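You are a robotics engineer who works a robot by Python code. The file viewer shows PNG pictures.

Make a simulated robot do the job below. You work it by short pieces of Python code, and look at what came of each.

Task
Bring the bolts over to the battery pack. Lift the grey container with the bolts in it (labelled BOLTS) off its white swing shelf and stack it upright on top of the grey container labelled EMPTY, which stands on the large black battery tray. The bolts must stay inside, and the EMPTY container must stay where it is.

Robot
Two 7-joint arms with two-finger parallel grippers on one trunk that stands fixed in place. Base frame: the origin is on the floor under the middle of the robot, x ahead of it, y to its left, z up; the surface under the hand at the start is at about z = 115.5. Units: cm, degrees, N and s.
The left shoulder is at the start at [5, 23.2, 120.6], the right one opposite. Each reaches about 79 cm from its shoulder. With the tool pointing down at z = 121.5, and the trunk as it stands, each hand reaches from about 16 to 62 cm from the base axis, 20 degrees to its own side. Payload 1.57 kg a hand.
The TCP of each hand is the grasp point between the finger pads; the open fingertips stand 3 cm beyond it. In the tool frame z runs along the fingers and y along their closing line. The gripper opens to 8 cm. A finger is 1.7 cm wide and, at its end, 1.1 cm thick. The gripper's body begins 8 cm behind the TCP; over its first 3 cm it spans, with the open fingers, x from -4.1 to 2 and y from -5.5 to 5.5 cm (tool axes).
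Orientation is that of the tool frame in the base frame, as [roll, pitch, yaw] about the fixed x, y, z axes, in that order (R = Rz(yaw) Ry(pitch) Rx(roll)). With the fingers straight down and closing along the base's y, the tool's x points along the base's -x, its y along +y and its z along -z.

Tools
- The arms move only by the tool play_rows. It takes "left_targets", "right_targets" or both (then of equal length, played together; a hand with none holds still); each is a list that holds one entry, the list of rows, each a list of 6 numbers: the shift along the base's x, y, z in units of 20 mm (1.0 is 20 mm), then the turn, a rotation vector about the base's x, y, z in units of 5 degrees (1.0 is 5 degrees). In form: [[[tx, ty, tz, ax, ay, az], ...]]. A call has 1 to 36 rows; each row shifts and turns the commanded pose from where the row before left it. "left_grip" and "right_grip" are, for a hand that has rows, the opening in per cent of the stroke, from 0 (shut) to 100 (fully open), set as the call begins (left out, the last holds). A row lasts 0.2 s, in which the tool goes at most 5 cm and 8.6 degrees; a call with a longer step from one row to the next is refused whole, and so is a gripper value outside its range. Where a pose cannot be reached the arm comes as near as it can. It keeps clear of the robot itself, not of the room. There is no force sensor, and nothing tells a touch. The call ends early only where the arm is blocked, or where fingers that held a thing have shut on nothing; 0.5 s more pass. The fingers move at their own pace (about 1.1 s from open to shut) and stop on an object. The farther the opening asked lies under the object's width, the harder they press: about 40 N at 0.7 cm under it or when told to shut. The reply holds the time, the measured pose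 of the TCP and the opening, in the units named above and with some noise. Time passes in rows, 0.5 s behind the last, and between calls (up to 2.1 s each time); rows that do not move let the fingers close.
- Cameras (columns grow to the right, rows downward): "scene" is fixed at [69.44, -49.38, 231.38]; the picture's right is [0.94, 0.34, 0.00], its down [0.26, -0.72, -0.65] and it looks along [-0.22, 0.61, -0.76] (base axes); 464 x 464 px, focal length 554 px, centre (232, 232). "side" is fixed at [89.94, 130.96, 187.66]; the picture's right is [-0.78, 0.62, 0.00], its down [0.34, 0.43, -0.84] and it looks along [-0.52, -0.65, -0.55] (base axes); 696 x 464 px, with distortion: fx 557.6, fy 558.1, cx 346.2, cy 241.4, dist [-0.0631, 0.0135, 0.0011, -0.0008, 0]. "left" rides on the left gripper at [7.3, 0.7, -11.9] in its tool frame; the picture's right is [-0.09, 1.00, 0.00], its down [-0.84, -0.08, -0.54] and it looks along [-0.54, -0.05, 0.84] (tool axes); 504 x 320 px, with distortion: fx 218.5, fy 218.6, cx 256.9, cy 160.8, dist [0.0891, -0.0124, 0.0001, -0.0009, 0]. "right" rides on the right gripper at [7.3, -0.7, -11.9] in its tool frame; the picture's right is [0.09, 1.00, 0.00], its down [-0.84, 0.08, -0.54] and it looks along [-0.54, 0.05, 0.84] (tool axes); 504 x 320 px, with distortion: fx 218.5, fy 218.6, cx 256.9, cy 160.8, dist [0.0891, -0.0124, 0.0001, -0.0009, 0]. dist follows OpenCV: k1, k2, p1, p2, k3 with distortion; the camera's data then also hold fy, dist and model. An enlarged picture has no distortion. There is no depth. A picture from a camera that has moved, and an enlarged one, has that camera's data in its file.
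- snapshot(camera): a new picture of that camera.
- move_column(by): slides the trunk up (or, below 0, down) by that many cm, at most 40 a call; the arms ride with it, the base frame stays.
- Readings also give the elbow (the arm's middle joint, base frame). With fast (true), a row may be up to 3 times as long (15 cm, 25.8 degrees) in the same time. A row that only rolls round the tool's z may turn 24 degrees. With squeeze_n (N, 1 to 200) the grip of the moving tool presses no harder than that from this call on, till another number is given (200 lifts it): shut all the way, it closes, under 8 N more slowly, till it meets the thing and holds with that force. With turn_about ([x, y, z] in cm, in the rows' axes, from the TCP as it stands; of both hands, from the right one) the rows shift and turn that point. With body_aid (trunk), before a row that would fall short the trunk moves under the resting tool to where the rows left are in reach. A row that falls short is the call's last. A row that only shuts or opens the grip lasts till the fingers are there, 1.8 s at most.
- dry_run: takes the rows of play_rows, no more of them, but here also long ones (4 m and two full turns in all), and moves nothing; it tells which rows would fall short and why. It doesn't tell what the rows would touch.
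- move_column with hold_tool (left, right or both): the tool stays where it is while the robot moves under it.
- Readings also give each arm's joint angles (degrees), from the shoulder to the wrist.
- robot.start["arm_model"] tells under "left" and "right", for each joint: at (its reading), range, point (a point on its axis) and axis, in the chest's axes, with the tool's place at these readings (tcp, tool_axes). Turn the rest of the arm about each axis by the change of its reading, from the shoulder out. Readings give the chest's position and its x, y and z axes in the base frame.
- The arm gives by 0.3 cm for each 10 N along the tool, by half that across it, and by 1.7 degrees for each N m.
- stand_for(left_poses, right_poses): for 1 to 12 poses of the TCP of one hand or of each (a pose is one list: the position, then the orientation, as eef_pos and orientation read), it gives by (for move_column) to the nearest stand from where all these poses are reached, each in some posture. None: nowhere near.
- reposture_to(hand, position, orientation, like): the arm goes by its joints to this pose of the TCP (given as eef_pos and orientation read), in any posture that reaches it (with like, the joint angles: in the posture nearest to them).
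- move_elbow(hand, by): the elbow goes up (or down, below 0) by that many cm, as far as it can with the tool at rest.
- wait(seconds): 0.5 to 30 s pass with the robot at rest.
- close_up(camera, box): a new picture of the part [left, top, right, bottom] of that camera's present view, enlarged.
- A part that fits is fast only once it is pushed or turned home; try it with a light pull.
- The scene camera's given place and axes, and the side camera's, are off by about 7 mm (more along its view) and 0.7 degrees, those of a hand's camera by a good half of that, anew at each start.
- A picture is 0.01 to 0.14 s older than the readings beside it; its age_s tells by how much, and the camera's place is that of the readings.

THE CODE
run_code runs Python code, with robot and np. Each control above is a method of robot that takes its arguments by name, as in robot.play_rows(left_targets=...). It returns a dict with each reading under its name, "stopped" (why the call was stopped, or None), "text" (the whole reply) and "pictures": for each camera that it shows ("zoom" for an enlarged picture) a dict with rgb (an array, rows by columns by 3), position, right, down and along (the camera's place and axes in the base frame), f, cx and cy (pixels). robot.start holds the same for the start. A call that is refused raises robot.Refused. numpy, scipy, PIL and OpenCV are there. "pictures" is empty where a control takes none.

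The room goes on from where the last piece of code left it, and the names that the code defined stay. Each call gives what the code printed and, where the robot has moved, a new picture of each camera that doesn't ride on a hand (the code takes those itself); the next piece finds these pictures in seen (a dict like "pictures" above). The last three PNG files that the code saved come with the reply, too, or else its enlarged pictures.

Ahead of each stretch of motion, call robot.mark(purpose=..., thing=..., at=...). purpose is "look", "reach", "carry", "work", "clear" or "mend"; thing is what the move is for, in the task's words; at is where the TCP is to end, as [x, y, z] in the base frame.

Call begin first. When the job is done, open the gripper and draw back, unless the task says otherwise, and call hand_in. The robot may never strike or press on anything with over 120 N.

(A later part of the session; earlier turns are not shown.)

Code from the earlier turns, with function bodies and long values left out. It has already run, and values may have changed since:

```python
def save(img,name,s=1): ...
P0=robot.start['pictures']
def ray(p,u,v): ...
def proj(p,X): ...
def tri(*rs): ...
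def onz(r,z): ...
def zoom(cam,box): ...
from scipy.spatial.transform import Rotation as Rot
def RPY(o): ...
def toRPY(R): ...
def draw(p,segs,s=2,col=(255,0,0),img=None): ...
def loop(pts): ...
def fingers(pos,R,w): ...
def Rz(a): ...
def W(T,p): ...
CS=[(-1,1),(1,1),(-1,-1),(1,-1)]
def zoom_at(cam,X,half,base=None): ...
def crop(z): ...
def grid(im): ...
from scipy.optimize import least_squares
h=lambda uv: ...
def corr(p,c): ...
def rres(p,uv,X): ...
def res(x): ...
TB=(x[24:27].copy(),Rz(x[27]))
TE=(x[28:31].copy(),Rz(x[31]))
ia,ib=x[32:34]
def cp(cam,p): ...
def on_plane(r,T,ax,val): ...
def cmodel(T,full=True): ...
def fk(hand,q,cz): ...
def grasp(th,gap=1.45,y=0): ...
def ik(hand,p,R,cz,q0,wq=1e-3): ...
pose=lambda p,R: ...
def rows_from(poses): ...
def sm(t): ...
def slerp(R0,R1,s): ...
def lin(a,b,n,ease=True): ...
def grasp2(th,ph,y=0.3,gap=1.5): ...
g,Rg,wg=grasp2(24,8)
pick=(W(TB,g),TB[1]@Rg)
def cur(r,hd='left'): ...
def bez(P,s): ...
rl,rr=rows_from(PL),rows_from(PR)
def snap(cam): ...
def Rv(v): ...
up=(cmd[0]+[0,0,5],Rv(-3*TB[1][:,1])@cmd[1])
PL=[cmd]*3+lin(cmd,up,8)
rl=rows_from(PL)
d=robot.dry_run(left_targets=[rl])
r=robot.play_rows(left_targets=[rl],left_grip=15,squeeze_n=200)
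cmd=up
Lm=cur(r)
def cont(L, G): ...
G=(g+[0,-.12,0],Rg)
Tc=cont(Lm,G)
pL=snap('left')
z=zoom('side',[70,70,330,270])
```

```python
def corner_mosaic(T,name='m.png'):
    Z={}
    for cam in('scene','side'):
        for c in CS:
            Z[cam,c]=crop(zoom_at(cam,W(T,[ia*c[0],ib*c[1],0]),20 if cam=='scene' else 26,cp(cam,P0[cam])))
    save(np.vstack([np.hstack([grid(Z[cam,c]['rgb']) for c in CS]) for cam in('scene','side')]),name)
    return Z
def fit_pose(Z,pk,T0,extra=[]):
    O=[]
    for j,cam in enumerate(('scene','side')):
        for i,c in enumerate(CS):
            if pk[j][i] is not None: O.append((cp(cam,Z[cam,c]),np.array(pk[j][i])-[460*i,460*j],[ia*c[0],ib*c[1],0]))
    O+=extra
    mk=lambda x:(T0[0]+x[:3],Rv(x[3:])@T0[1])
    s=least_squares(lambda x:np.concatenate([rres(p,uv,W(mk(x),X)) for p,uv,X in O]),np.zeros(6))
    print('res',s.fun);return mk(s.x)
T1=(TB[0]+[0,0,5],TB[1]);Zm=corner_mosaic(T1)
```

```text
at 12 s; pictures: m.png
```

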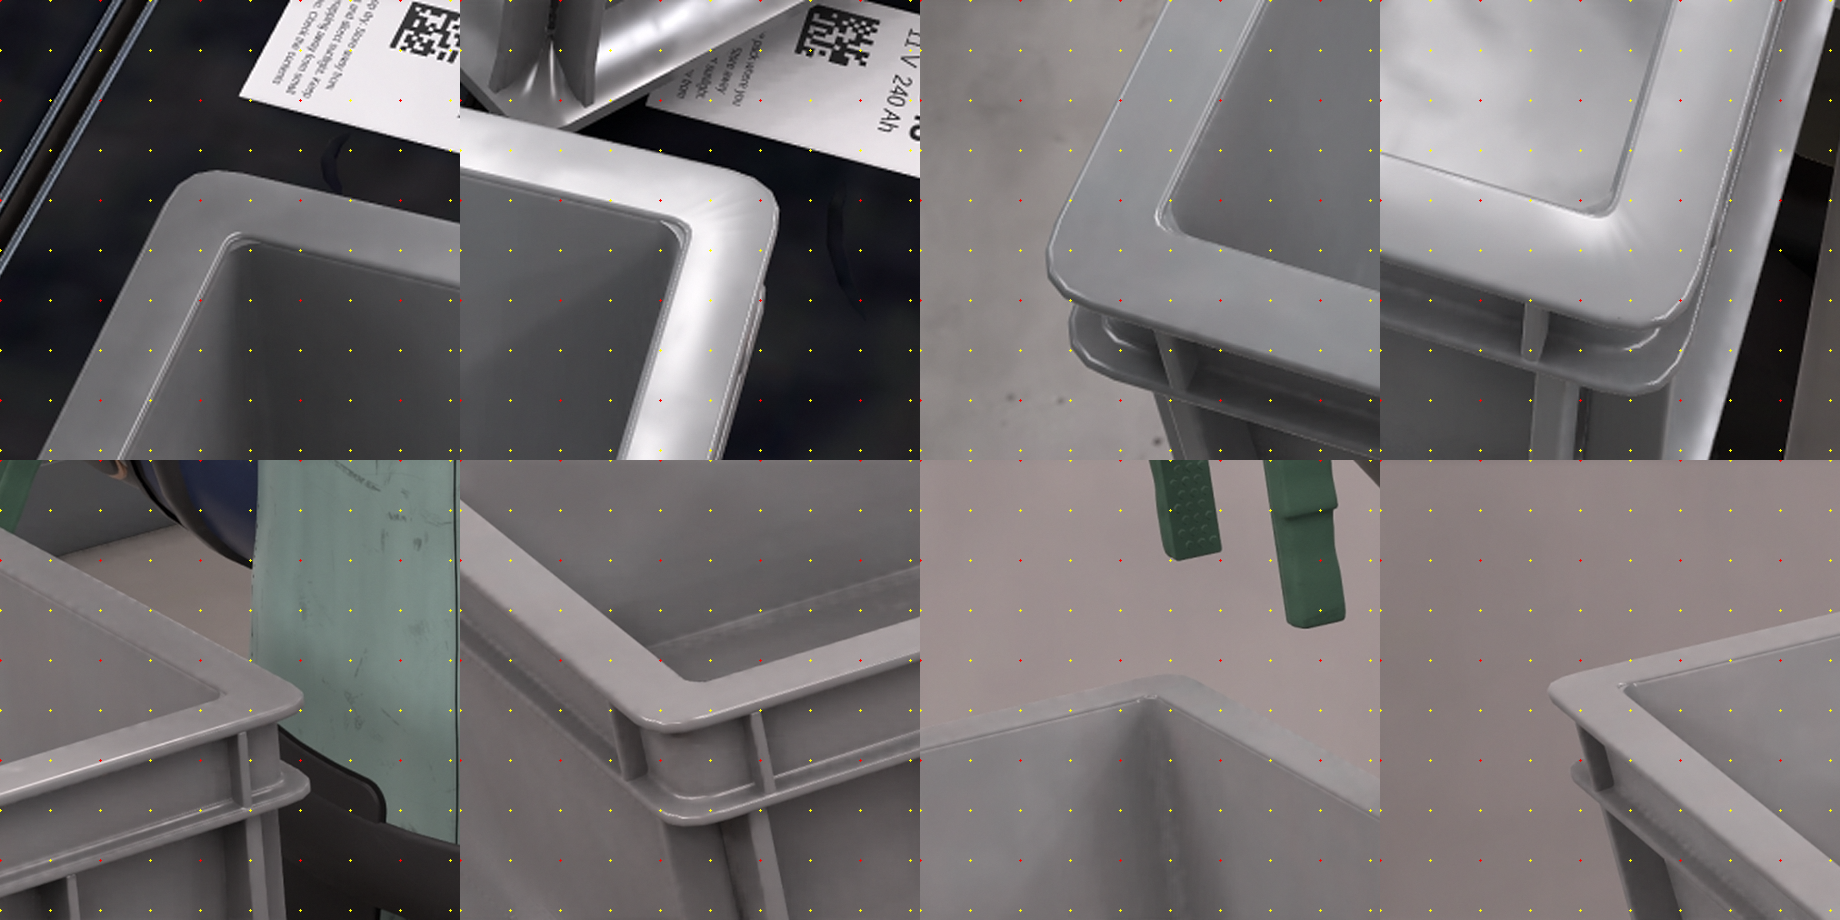

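```python
Tm=fit_pose(Zm,[[(230,230),(694,223),(1152,228),(1615,220)],[(229,694),(689,687),(1153,693),(1611,684)]],T1)
print(Tm[0],toRPY(Tm[1]))
def toolin(T,L): return (T[1].T@(L[0]-T[0]),T[1].T@L[1])
def tool(T,G): return (W(T,G[0]),T[1]@G[1])
G=toolin(Tm,cmd);print(G[0])
hov=tool((TE[0]+[0,0,18.7],TE[1]),G)
n=26
a,b=cmd[0],hov[0]
ctrl=[a,np.r_[a[:2]+(b-a)[:2]/3+[3,0],a[2]],np.r_[a[:2]+(b-a)[:2]*.72+[1.5,0],a[2]],b]
PL=[(bez(ctrl,sm(i/n)),slerp(cmd[1],hov[1],sm(i/n))) for i in range(n+1)]
q=np.array(r['left_joint angles'])
for L in PL[::2]:
    q,e=ik('left',*L,127.3,q);T=cont(L,G)
    print(L[0],q.round(0),round(e,2),'foot',round(min(W(T,[13*c[0],18*c[1],-17])[2] for c in CS),1),'corner',W(T,[-15,20,0]))
rl=rows_from(PL)
print(robot.dry_run(left_targets=[rl+rows_from([hov,(hov[0]-[0,0,3.4],hov[1])])])['text'])
```

```text
res [ 0.07  0.02 -0.    0.    0.02  0.01 -0.03  0.03  0.07 -0.    0.02 -0.03
 -0.02 -0.02 -0.02  0.01]
[ 46.27  10.44 137.54] [-0.08 -0.5   2.37]
[-13.64   0.22  -2.62]
[ 32.66  10.09 134.81] [-16. 144.  68. 118. -51.  75. -17.] 0.0 foot 120.4 corner [ 30.46  29.8  137.39]
[ 32.84  11.2  134.81] [-15. 142.  68. 118. -51.  76. -17.] 0.0 foot 120.4 corner [ 30.35  30.87 137.39]
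[ 33.31  14.32 134.81] [-14. 137.  65. 119. -53.  79. -18.] 0.0 foot 120.4 corner [ 30.    33.87 137.38]
[ 33.92  19.15 134.8 ] [-13. 130.  62. 120. -56.  83. -21.] 0.0 foot 120.4 corner [ 29.38  38.45 137.37]
[ 34.53  25.35 134.76] [-10. 121.  58. 119. -61.  90. -25.] 0.0 foot 120.4 corner [ 28.45  44.22 137.34]
[ 35.02  32.56 134.67] [ -8. 111.  55. 116. -68.  98. -30.] 0.0 foot 120.3 corner [ 27.22  50.78 137.24]
[ 35.33  40.33 134.48] [ -6. 103.  53. 110. -76. 105. -38.] 0.0 foot 120.1 corner [ 25.75  57.69 137.05]
[ 35.44  48.2  134.14] [ -5.  97.  52. 101. -86. 110. -47.] 0.0 foot 119.7 corner [ 24.14  64.49 136.73]
[ 35.4   55.7  133.66] [ -4.  95.  51.  90. -95. 110. -57.] 0.0 foot 119.3 corner [ 22.53  70.78 136.24]
[ 35.25  62.42 133.03] [  -5.   96.   49.   77. -100.  107.  -65.] 0.0 foot 118.6 corner [ 21.04  76.24 135.63]
[ 35.05  68.01 132.33] [  -8.   99.   48.   64. -102.  102.  -71.] 0.0 foot 117.9 corner [ 19.78  80.65 134.93]
[ 34.87  72.23 131.67] [ -13.  103.   47.   51. -100.   96.  -77.] 0.0 foot 117.3 corner [ 18.83  83.88 134.28]
[ 34.74  74.9  131.17] [-19. 107.  47.  41. -96.  92. -81.] 0.0 foot 116.8 corner [ 18.23  85.87 133.78]
[ 34.7   75.83 130.98] [-22. 108.  47.  36. -95.  90. -83.] 0.0 foot 116.6 corner [ 18.02  86.55 133.6 ]
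every row is in reach
at 12 s; pictures: scene, side
```

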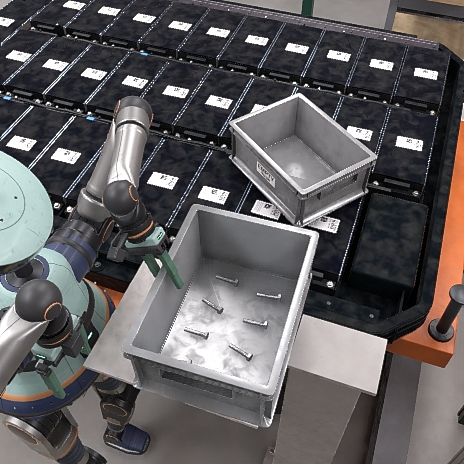

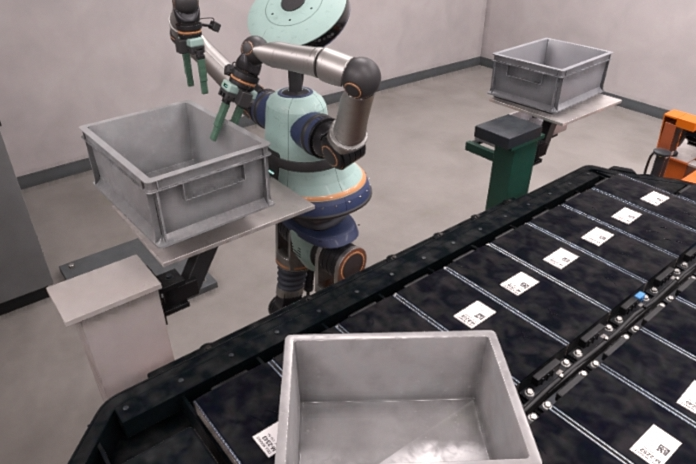

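```python
hov=tool((TE[0]+[0,0,19.1],TE[1]),G);b=hov[0]
ctrl=[a,np.r_[a[:2]+(b-a)[:2]/3+[3,0],a[2]],np.r_[a[:2]+(b-a)[:2]*.72+[1.5,0],a[2]],b]
PL=[(bez(ctrl,sm(i/n)),slerp(cmd[1],hov[1],sm(i/n))) for i in range(n+1)]
rl=rows_from(PL)
d=robot.dry_run(left_targets=[rl]);print(d['text']);assert 'every row' in d['text']
r=robot.play_rows(left_targets=[rl]);print(r['text']);cmd=hov
Lm=cur(r);print(Lm[0]-cmd[0],Rot.from_matrix(Lm[1]@cmd[1].T).as_rotvec(degrees=True))
T2=cont(cmd,G)
pL2=snap('left');save(pL2['rgb'],'a.png',2)
Zm=corner_mosaic(T2)
```

```text
every row is in reach
t: 17.7
left_eef_pos: [34.57, 75.74, 131.2]
left_orientation: [-154.4, -7.7, -40.4]
left_grip_width: 2.63
left_joint angles: [-20.7, 111.6, 40.5, 32.7, -88.3, 90.5, -84.2]
left_elbow: [10.8, 50.03, 137.59]
right_eef_pos: [26.12, -16.78, 140.09]
right_orientation: [-179.9, -0.1, 180.0]
right_grip_width: 7.99
right_joint angles: [149.1, 39.5, -90.6, 98.5, -35.2, 115.8, -107.7]
right_elbow: [17.39, -40.59, 147.26]
left joints allow a turn about the tool's z of: [80.0, -250.0]
trunk travel left (down, up): [-43.5, 0.8]
chest position: [0.13, 0.13, 126.73]
chest axes: [[1.0, 0.0001, -0.0013], [-0.0001, 1.0, -0.002], [0.0013, 0.002, 1.0]]
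[-0.13 -0.09 -0.18] [-1.25  0.25 -0.28]
at 18 s; pictures: scene, side, a.png, m.png
```

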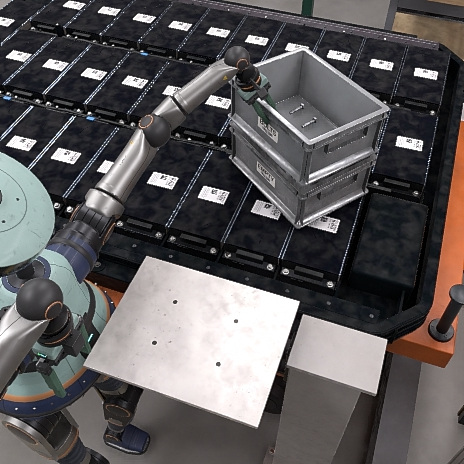

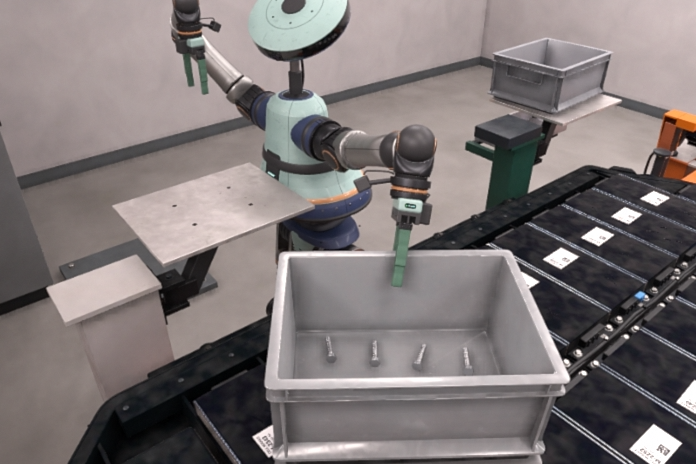

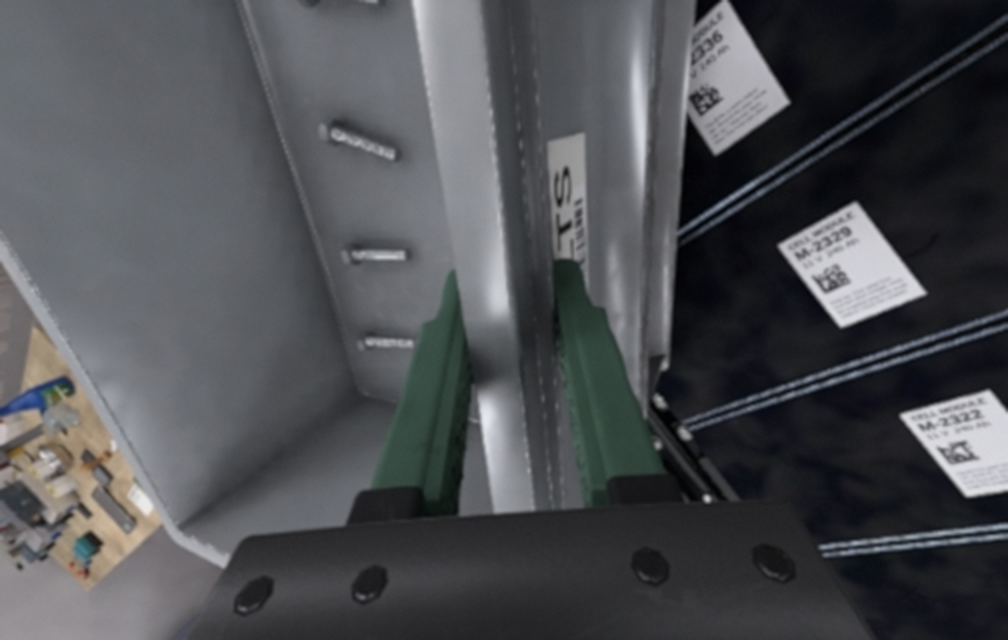

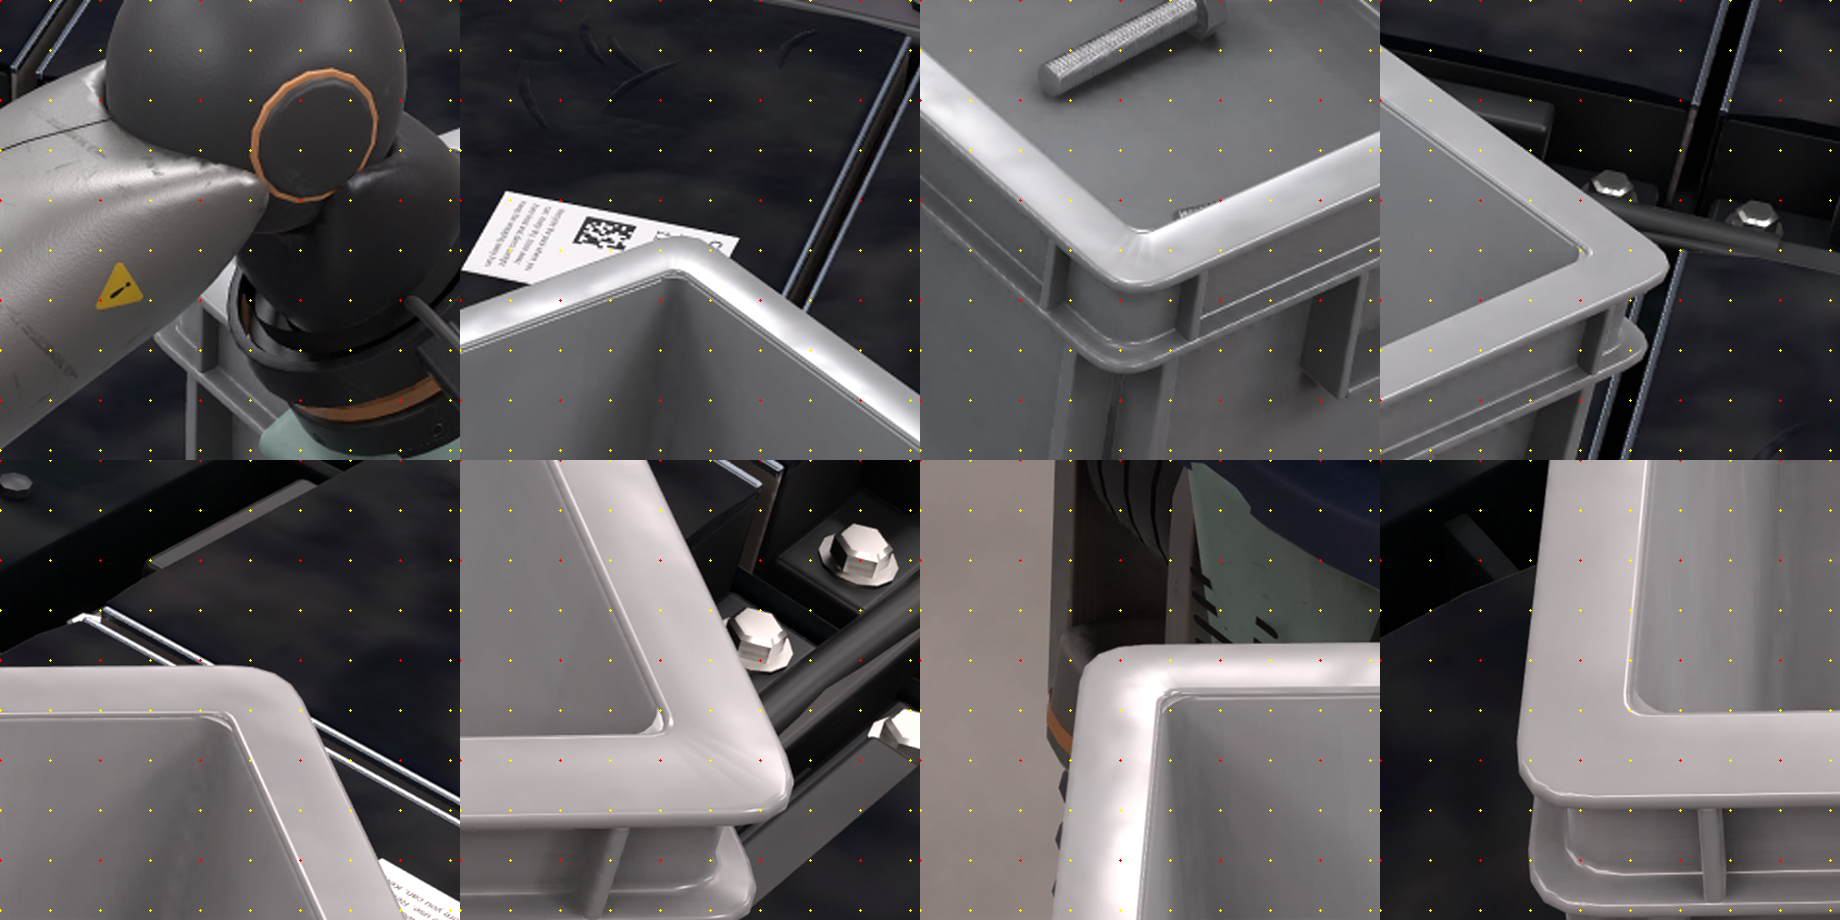

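```python
Tm=fit_pose(Zm,[[None,(678,266),(1137,238),(1597,253)],[(231,711),(679,733),(1155,690),(1624,716)]],T2)
def relE(T): return TE[1].T@(T[0]-TE[0]),toRPY(TE[1].T@T[1])
print(relE(Tm))
for c in CS: print(c,TE[1].T@(W(Tm,[13*c[0],18*c[1],-17])-TE[0]))
def gap_views(T,name='g.png'):
    ims=[]
    for cam,c in(('scene',(-1,1)),('scene',(-1,-1)),('scene',(1,-1))):
        z=crop(zoom_at(cam,W(TE,[15*c[0],20*c[1],1]),22,cp(cam,P0[cam])));ims.append(z)
    save(np.vstack([np.hstack([z['rgb'] for z in ims]),np.hstack([draw(cp('scene',z),loop([W(T,[sx*15,sy*20,-15.35]) for sx,sy in[(-1,-1),(1,-1),(1,1),(-1,1)]]),1,(0,255,0),draw(cp('scene',z),cmodel(TE,False),1)) for z in ims])]),name)
    return ims
gv=gap_views(Tm)
z=zoom('side',[250,250,580,464]);save(draw(cp('side',z),cmodel(TE,False)),'b.png')
```

```text
res [ 0.03  0.02  0.06 -0.03 -0.03  0.02 -0.04 -0.02 -0.03 -0.02  0.09  0.04
  0.01 -0.04]
(array([-0.16,  0.14, 18.47]), array([-0.63,  1.1 , -0.03]))
(-1, 1) [-13.48  17.96   1.52]
(1, 1) [12.52 17.95  1.02]
(-1, -1) [-13.49 -18.04   1.92]
(1, -1) [ 12.51 -18.05   1.42]
at 18 s; pictures: g.png, b.png
```

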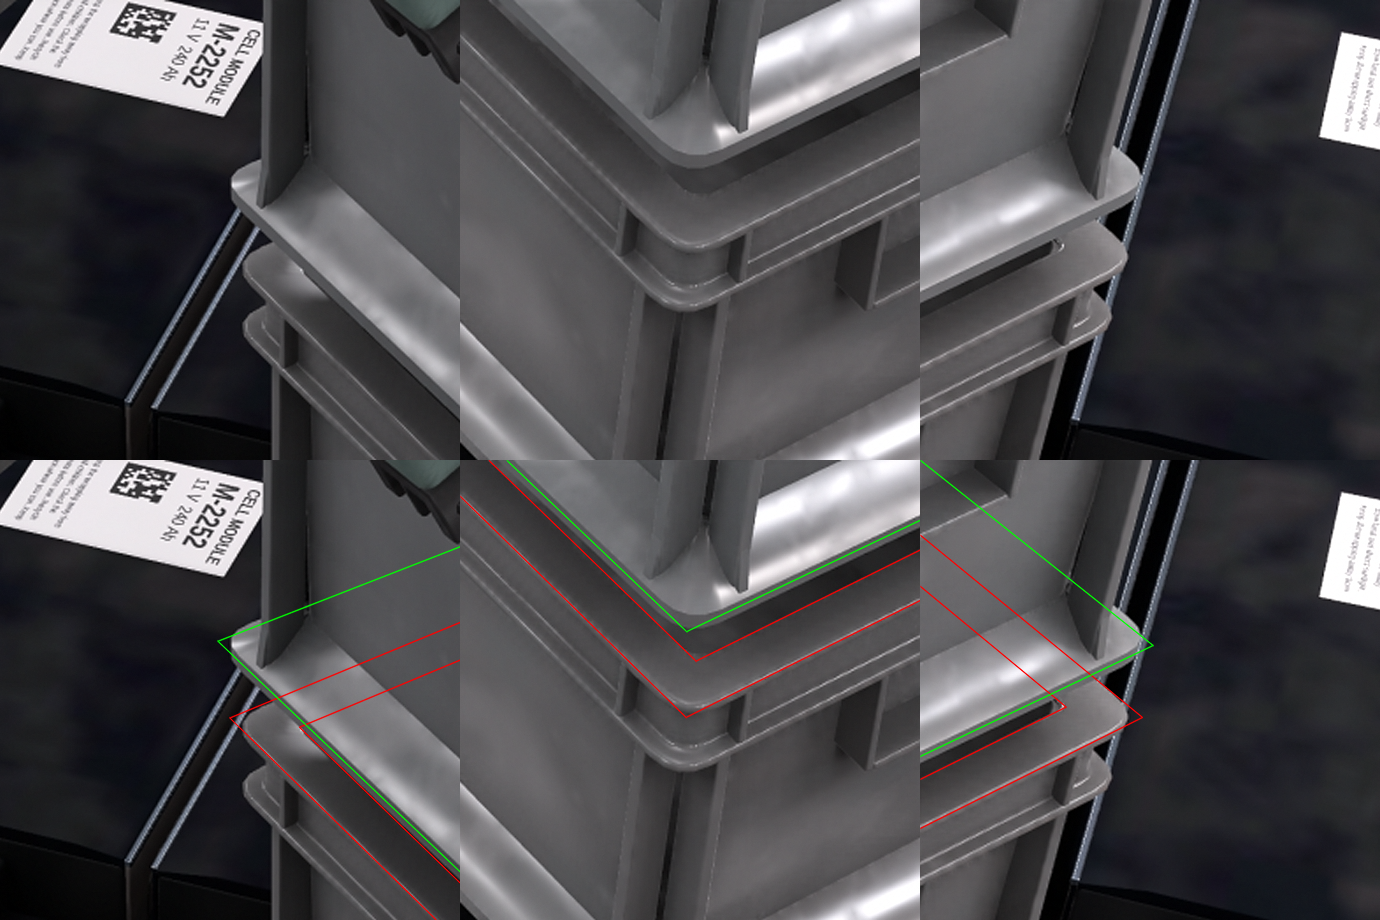

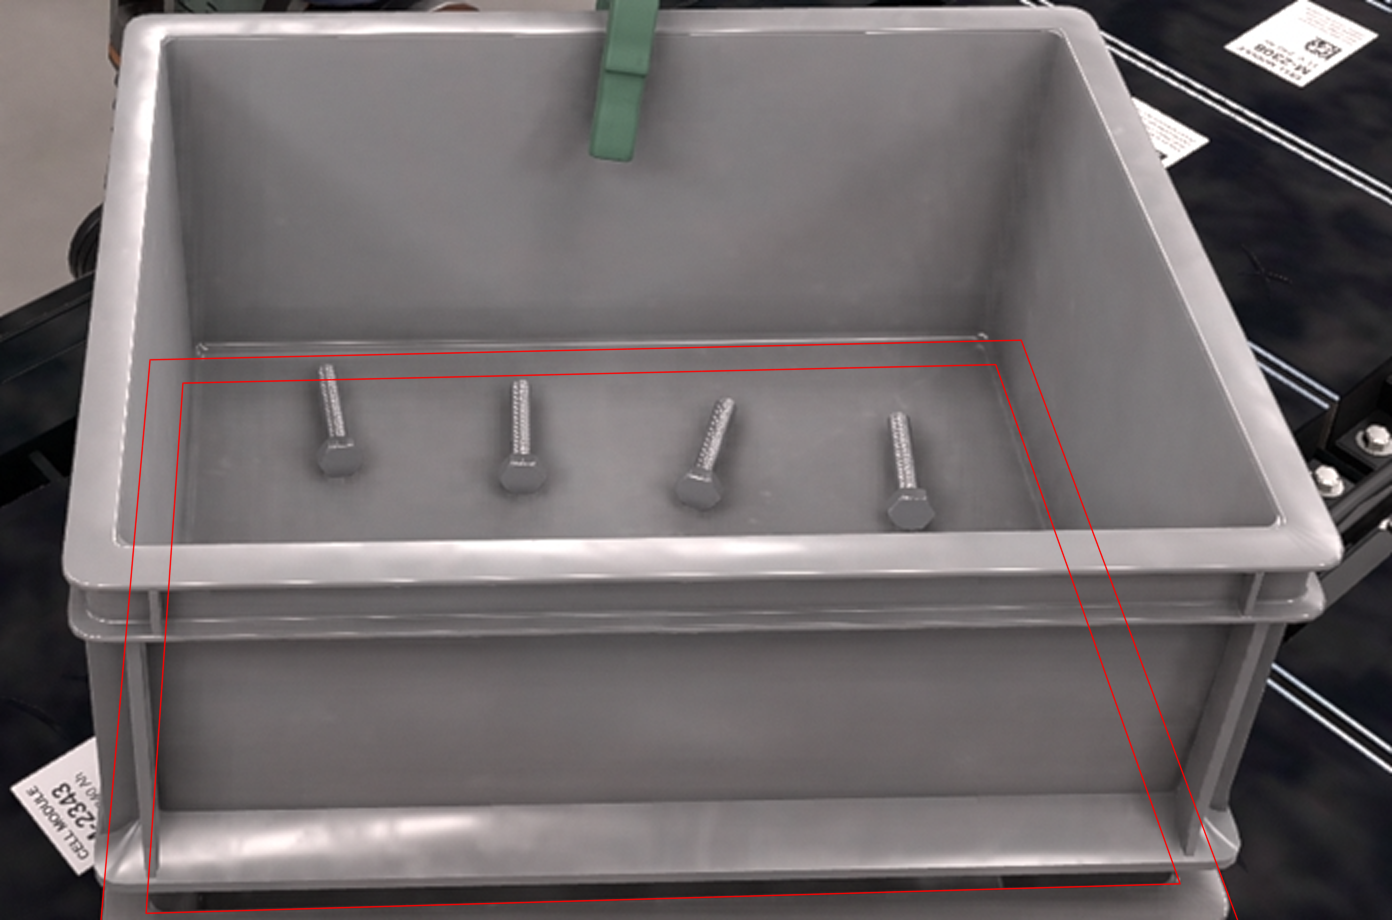

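```python
G=toolin(Tm,cmd)
T3=(TE[0]+[0,0,17.5],TE[1]);tg=tool(T3,G)
rl=rows_from([cmd]+lin(cmd,tg,4))
r=robot.play_rows(left_targets=[rl]);print(r['text']);cmd=tg
Lm=cur(r);print(Lm[0]-cmd[0],Rot.from_matrix(Lm[1]@cmd[1].T).as_rotvec(degrees=True))
Zm=corner_mosaic(T3)
```

```text
t: 19.0
left_eef_pos: [34.6, 75.53, 129.87]
left_orientation: [-152.6, -6.7, -40.4]
left_grip_width: 2.63
left_joint angles: [-14.8, 107.0, 38.3, 41.9, -93.5, 89.1, -79.9]
left_elbow: [9.03, 51.19, 135.71]
right_eef_pos: [26.1, -16.77, 140.11]
right_orientation: [-179.9, -0.1, 180.0]
right_grip_width: 7.99
right_joint angles: [150.4, 39.4, -92.3, 98.4, -34.8, 115.2, -108.6]
right_elbow: [16.91, -40.51, 147.65]
left joints allow a turn about the tool's z of: [90.0, -250.0]
trunk travel left (down, up): [-43.5, 0.8]
chest position: [0.11, 0.13, 126.7]
chest axes: [[1.0, 0.0, -0.001], [0.0, 1.0, -0.002], [0.001, 0.002, 1.0]]
[-0.31 -0.39 -0.29] [-0.51  0.01 -0.08]
at 19 s; pictures: scene, side, m.png
```

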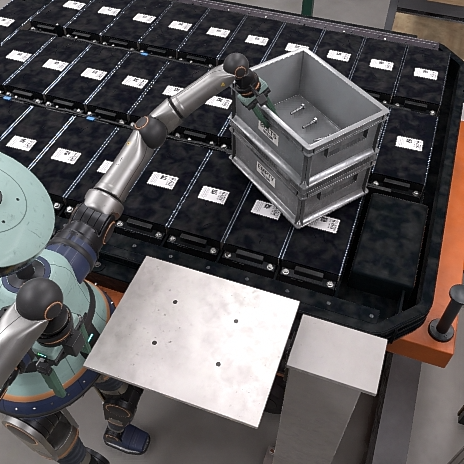

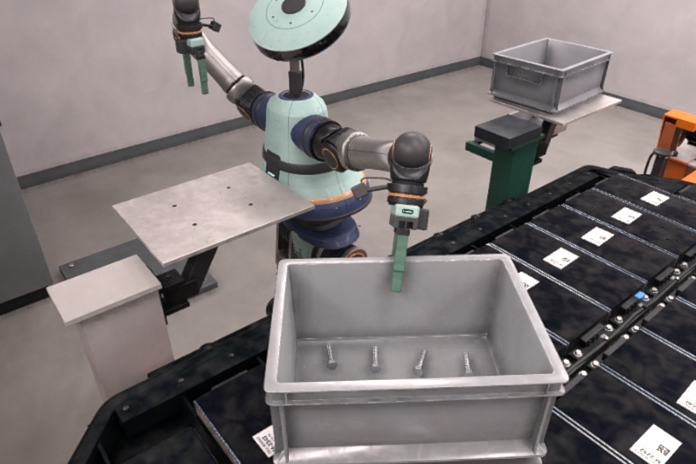

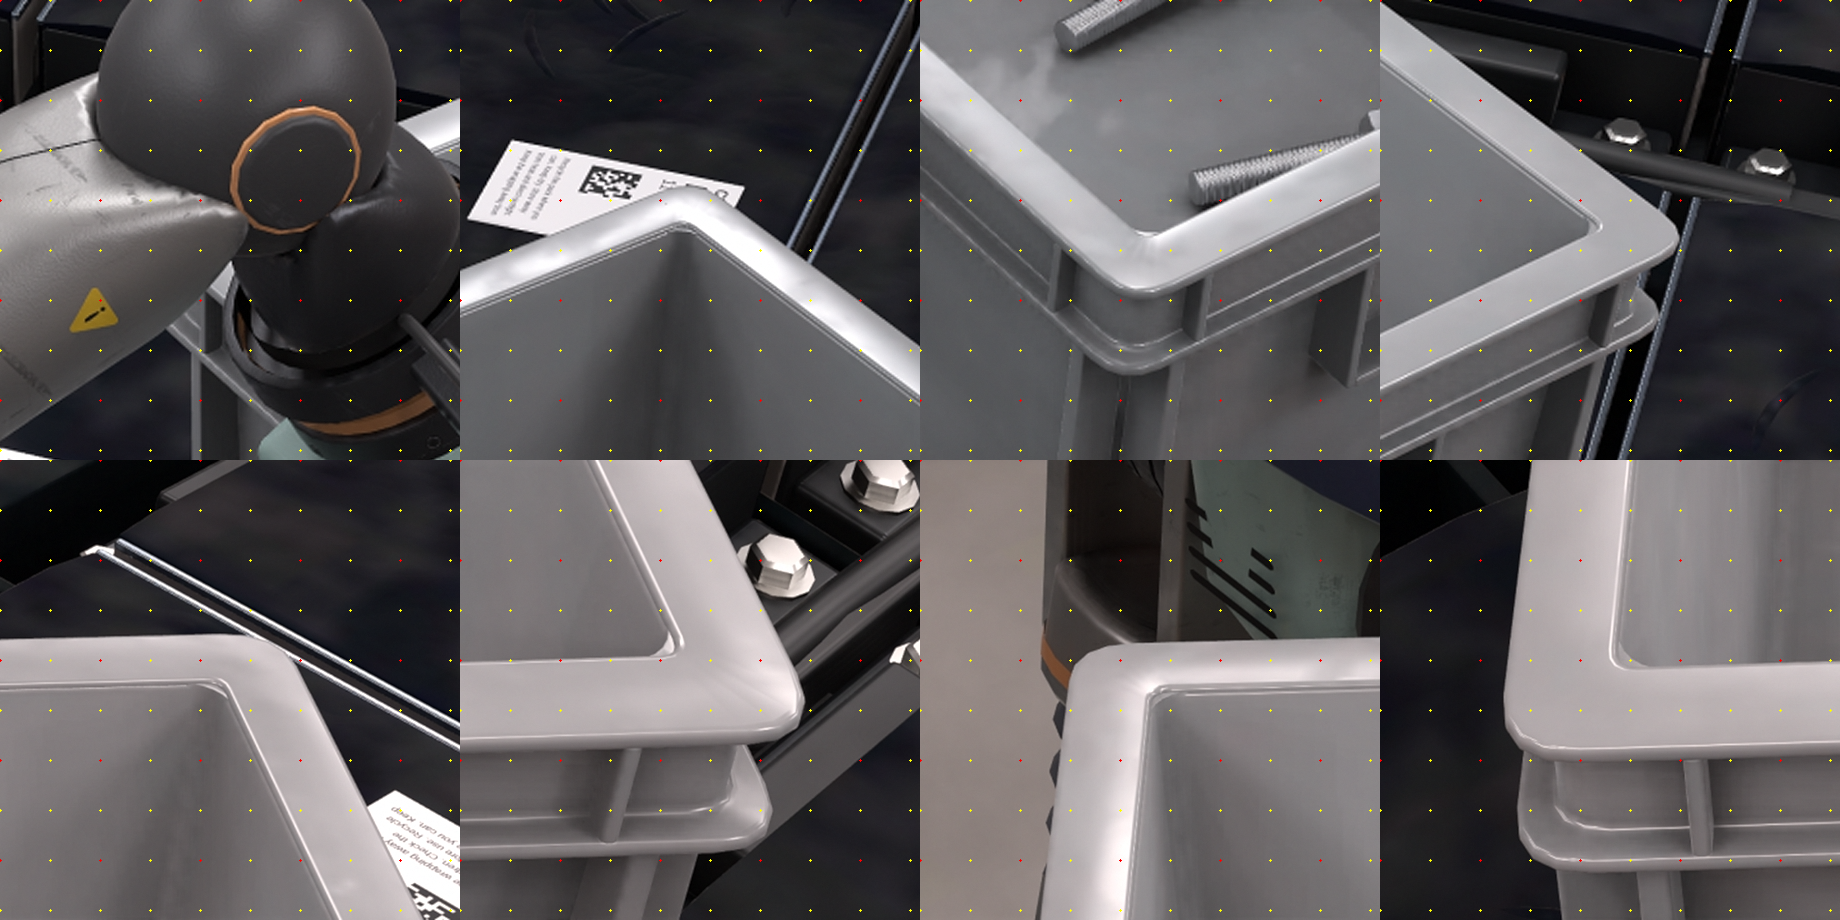

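```python
Tm=fit_pose(Zm,[[None,(686,220),(1144,240),(1607,228)],[(228,678),(690,656),(1146,689),(1611,670)]],T3)
print(relE(Tm))
for c in CS: print(c,TE[1].T@(W(Tm,[13*c[0],18*c[1],-17])-TE[0]))
gv=gap_views(Tm)
```

```text
res [ 0.01 -0.01  0.02 -0.01 -0.02 -0.   -0.05 -0.   -0.02  0.01  0.07  0.
 -0.01  0.  ]
(array([-0.19, -0.02, 17.67]), array([ 0.42, -0.72,  0.05]))
(-1, 1) [-13.    18.09   0.64]
(1, 1) [13.   18.11  0.97]
(-1, -1) [-12.96 -17.91   0.38]
(1, -1) [ 13.04 -17.89   0.71]
at 19 s; pictures: g.png
```

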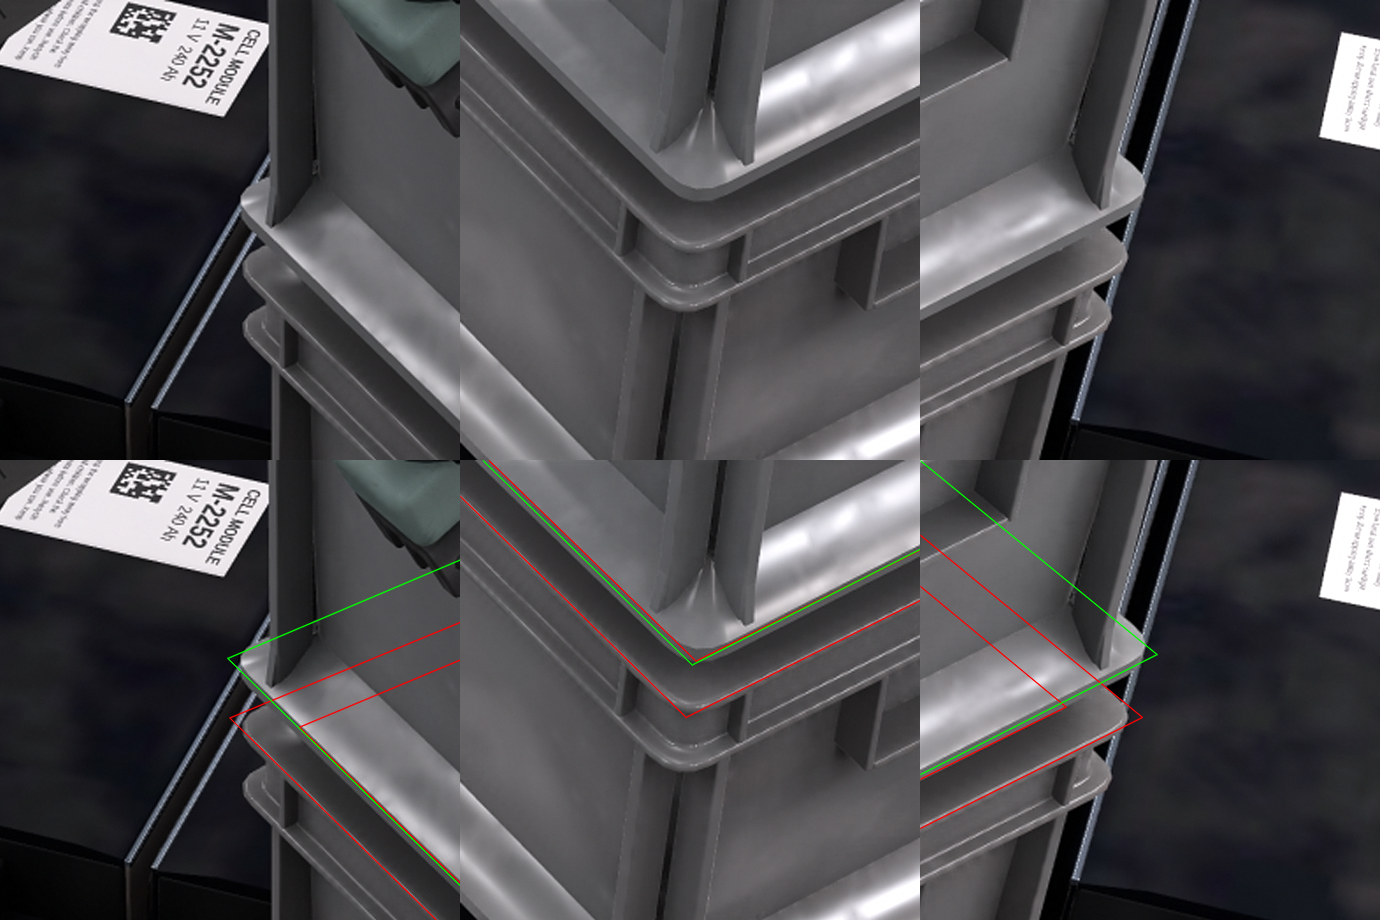

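```python
G=toolin(Tm,cmd)
T4=(TE[0]+[0,0,15.25],TE[1])
f0=W(Tm,[0,0,-17]);f1=W(T4,[0,0,-17]);PL=[]
for i in range(7):
    s=sm(i/6);R=slerp(Tm[1],T4[1],s*s);f=f0+(f1-f0)*s
    PL.append(tool((f+R@np.array([0,0,17.]),R),G))
r=robot.play_rows(left_targets=[rows_from(PL)]);print(r['text']);cmd=PL[-1]
Lm=cur(r);print(Lm[0]-cmd[0],Rot.from_matrix(Lm[1]@cmd[1].T).as_rotvec(degrees=True))
Zm=corner_mosaic(T4);gv=gap_views(T4)
```

```text
t: 20.5
left_eef_pos: [34.73, 75.67, 127.99]
left_orientation: [-152.4, -7.2, -40.4]
left_grip_width: 2.63
left_joint angles: [-12.7, 103.7, 36.9, 45.6, -95.3, 88.0, -78.3]
left_elbow: [8.46, 51.53, 133.87]
right_eef_pos: [26.04, -16.88, 140.0]
right_orientation: [180.0, 0.0, 180.0]
right_grip_width: 7.99
right_joint angles: [150.4, 39.4, -92.3, 98.5, -34.8, 115.2, -108.6]
right_elbow: [16.91, -40.51, 147.65]
left joints allow a turn about the tool's z of: [90.0, -250.0]
trunk travel left (down, up): [-43.5, 0.8]
chest position: [0.1, 0.1, 126.57]
chest axes: [[1.0, 0.0, -0.0007], [0.0, 1.0, -0.0011], [0.0007, 0.0011, 1.0]]
[-0.27 -0.39  0.09] [ 0.15 -0.6  -0.  ]
at 21 s; pictures: scene, side, m.png, g.png
```

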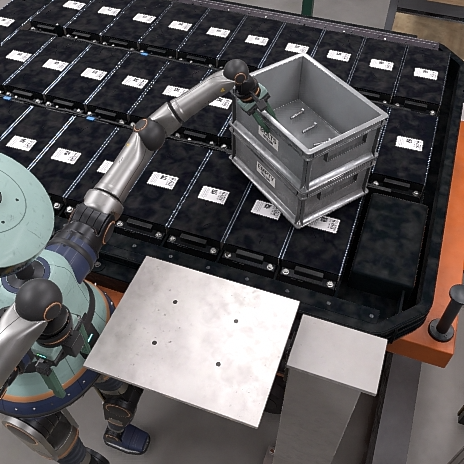

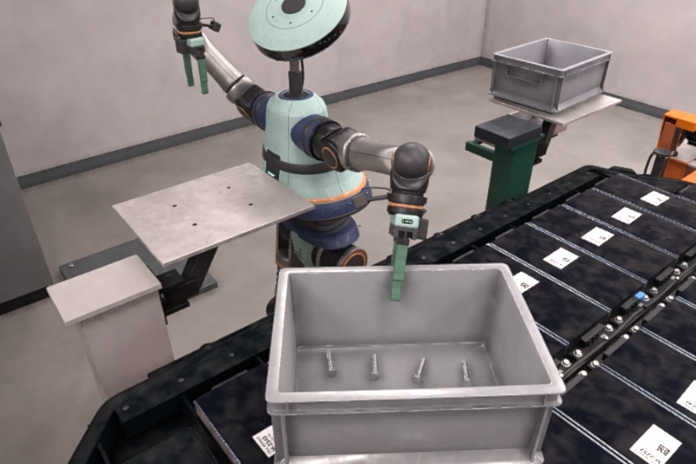

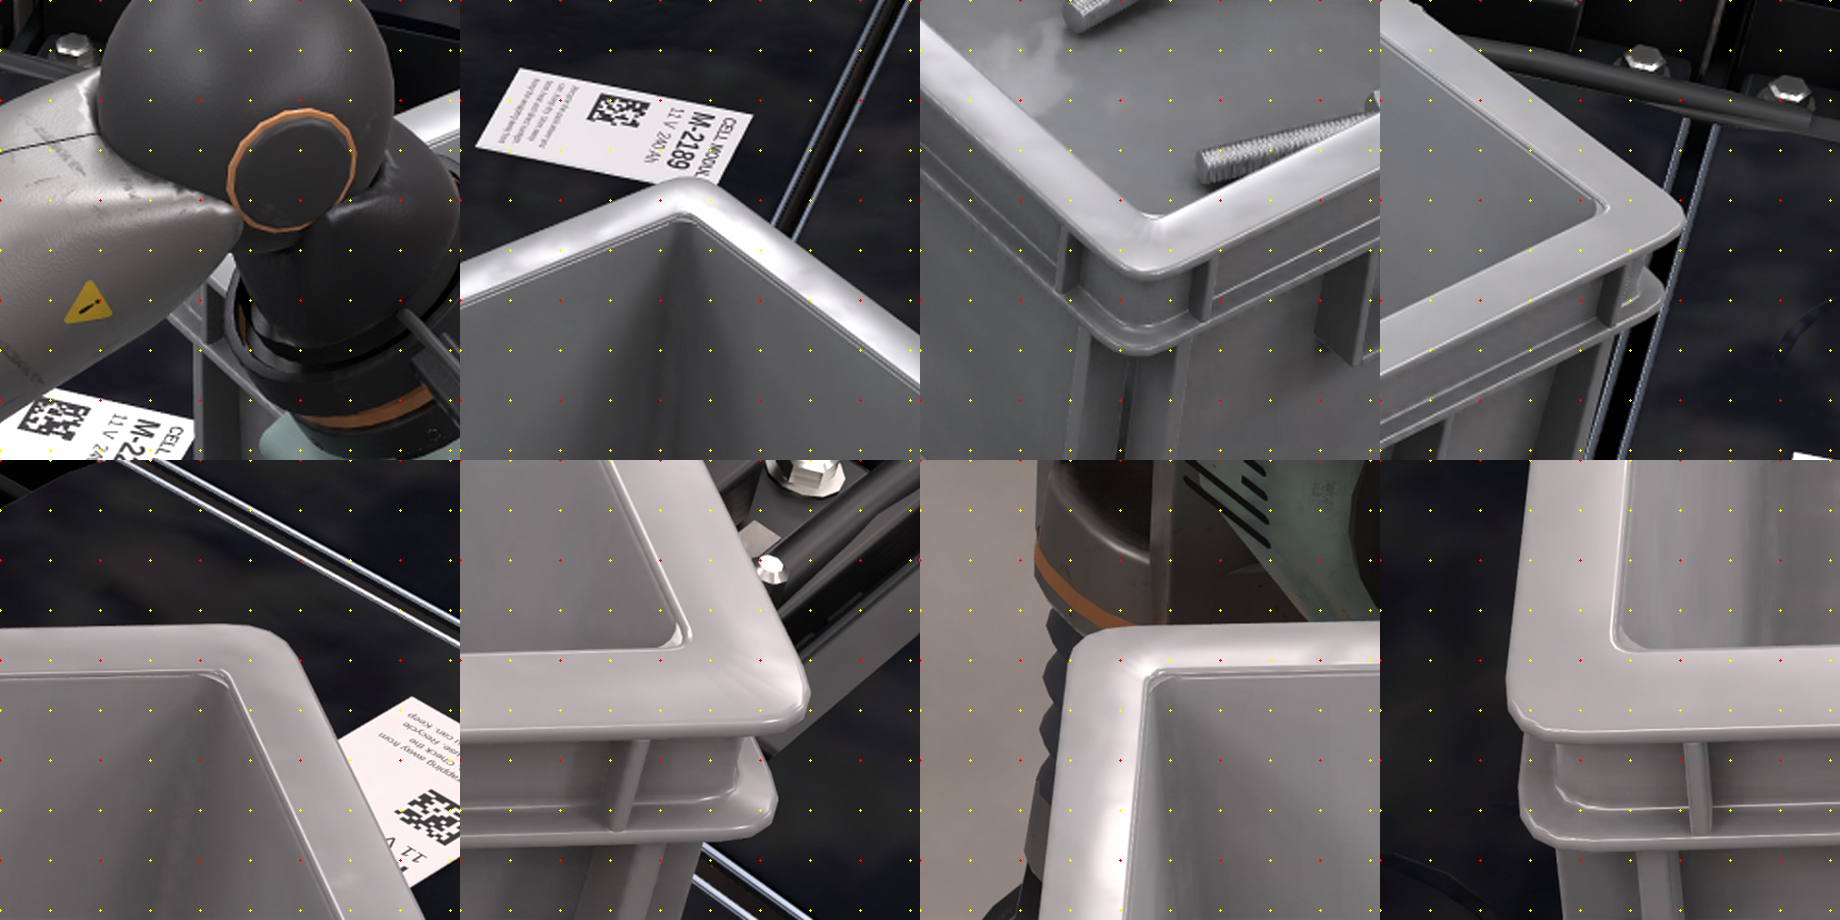

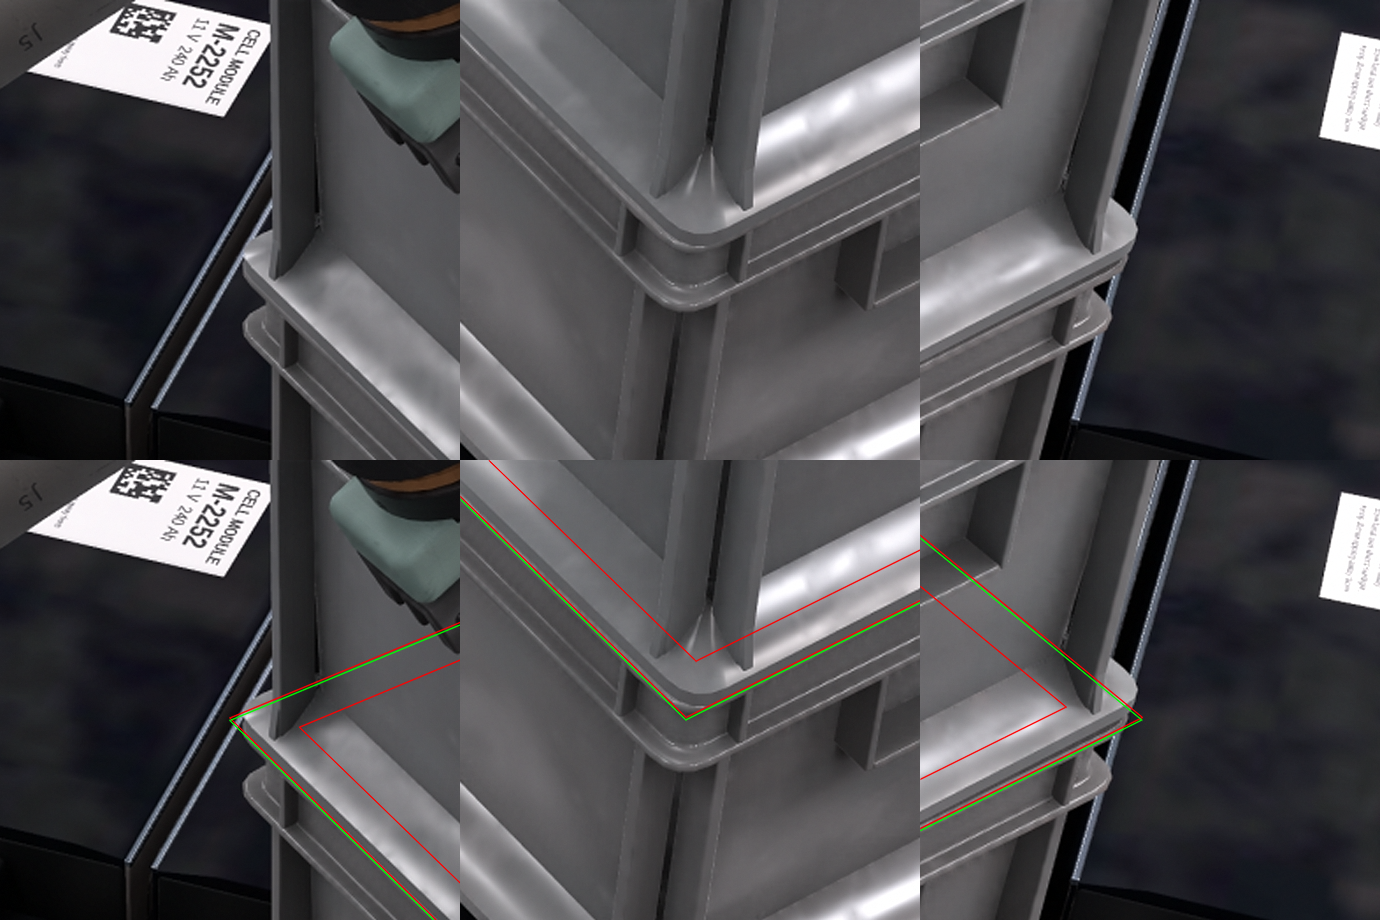

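```python
Tm=fit_pose(Zm,[[None,(687,208),(1151,222),(1614,207)],[(230,667),(697,647),(1145,673),(1611,652)]],T4)
print(relE(Tm))
for c in CS: print(c,TE[1].T@(W(Tm,[15*c[0],20*c[1],-15.5])-TE[0]))
zt=cmd[1][:,2]
end=cmd[0]-12*zt-7*TE[1][:,0]+[0,0,1]
ctrl=[cmd[0],cmd[0]-6*zt,cmd[0]-11*zt,end]
PLr=[(bez(ctrl,sm(i/10)),cmd[1]) for i in range(11)]
for p,R in PLr: print(p,[Tm[1].T@(p+(Lm[0]-cmd[0])+R@np.array([0,s*3,3])-Tm[0]) for s in(-1,1)])
print(robot.dry_run(left_targets=[rows_from(PLr)])['text'])
```

```text
res [ 0.02  0.    0.01 -0.02 -0.01  0.02 -0.05  0.01  0.01 -0.02  0.05 -0.
  0.    0.  ]
(array([-0.1 ,  0.01, 15.83]), array([ 0.06, -0.8 ,  0.17]))
(-1, 1) [-14.94  19.98   0.14]
(1, 1) [15.05 20.07  0.56]
(-1, -1) [-14.82 -20.02   0.1 ]
(1, -1) [ 15.17 -19.93   0.52]
[ 35.    76.06 127.9 ] [array([-9.68, -0.3 , -3.9 ]), array([-15.07,  -0.27,  -6.53])]
[ 34.81  75.92 128.34] [array([-9.9 , -0.23, -3.45]), array([-15.29,  -0.2 ,  -6.09])]
[ 34.31  75.54 129.52] [array([-10.49,  -0.04,  -2.26]), array([-15.88,  -0.02,  -4.9 ])]
[ 33.56  74.97 131.2 ] [array([-11.37,   0.21,  -0.58]), array([-16.76,   0.24,  -3.21])]
[ 32.63  74.19 133.1 ] [array([-12.53,   0.5 ,   1.34]), array([-17.91,   0.53,  -1.29])]
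[ 31.52  73.16 134.98] [array([-13.98,   0.79,   3.25]), array([-19.37,   0.81,   0.61])]
[ 30.26  71.86 136.65] [array([-15.76,   1.02,   4.94]), array([-21.14,   1.05,   2.3 ])]
[ 28.92  70.34 137.95] [array([-17.76,   1.2 ,   6.26]), array([-23.15,   1.23,   3.63])]
[ 27.65  68.8  138.84] [array([-19.74,   1.3 ,   7.18]), array([-25.13,   1.33,   4.54])]
[ 26.69  67.59 139.34] [array([-21.28,   1.36,   7.71]), array([-26.67,   1.38,   5.07])]
[ 26.31  67.1  139.51] [array([-21.89,   1.37,   7.88]), array([-27.28,   1.4 ,   5.24])]
every row is in reach
at 21 s; pictures: scene, side
```

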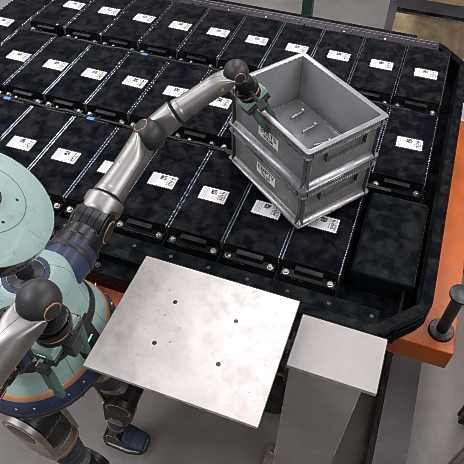

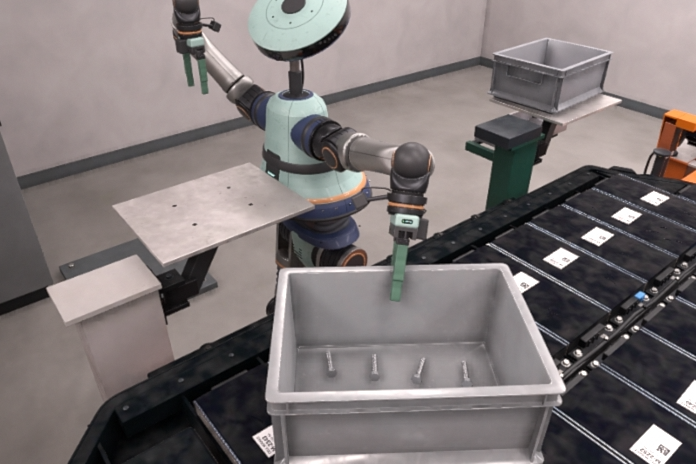

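```python
pv=W(Tm,[-15,0,-15.5]);Q=Rv(1.2*TE[1][:,1])
tg=(cmd[0]+0.15*TE[1][:,0]+[0,0,-.1],Q@cmd[1])
r=robot.play_rows(left_targets=[rows_from([cmd]+lin(cmd,tg,2))]);cmd=tg
print(r['left_eef_pos'],r['left_orientation'],r['stopped'])
zt=cmd[1][:,2];end=cmd[0]-13*zt-9*TE[1][:,0]+[0,0,1]
robot.mark(purpose='clear',thing='grey container labelled BOLTS',at=[float(v) for v in end])
r=robot.play_rows(left_targets=[[[0]*6]],left_grip=100);print(r['text'])
gv=gap_views((TE[0]+[0,0,15.35],TE[1]))
save(snap('left')['rgb'],'a.png',2)
```

```text
[34.87, 75.59, 128.06] [-153.3, -7.1, -40.3] None
t: 23.1
left_eef_pos: [34.92, 76.24, 127.79]
left_orientation: [-154.0, -7.0, -40.2]
left_grip_width: 8.02
left_joint angles: [-19.2, 107.3, 36.9, 38.2, -89.1, 86.5, -82.1]
left_elbow: [9.67, 51.02, 135.35]
right_eef_pos: [26.0, -17.01, 140.15]
right_orientation: [180.0, 0.0, 180.0]
right_grip_width: 7.99
right_joint angles: [150.4, 39.4, -92.3, 98.5, -34.8, 115.2, -108.6]
right_elbow: [16.91, -40.51, 147.65]
left joints allow a turn about the tool's z of: [90.0, -250.0]
trunk travel left (down, up): [-43.5, 0.8]
chest position: [0.04, 0.03, 126.67]
chest axes: [[1.0, 0.0, 0.0001], [0.0, 1.0, -0.0002], [-0.0001, 0.0002, 1.0]]
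at 23 s; pictures: scene, side, g.png, a.png
```

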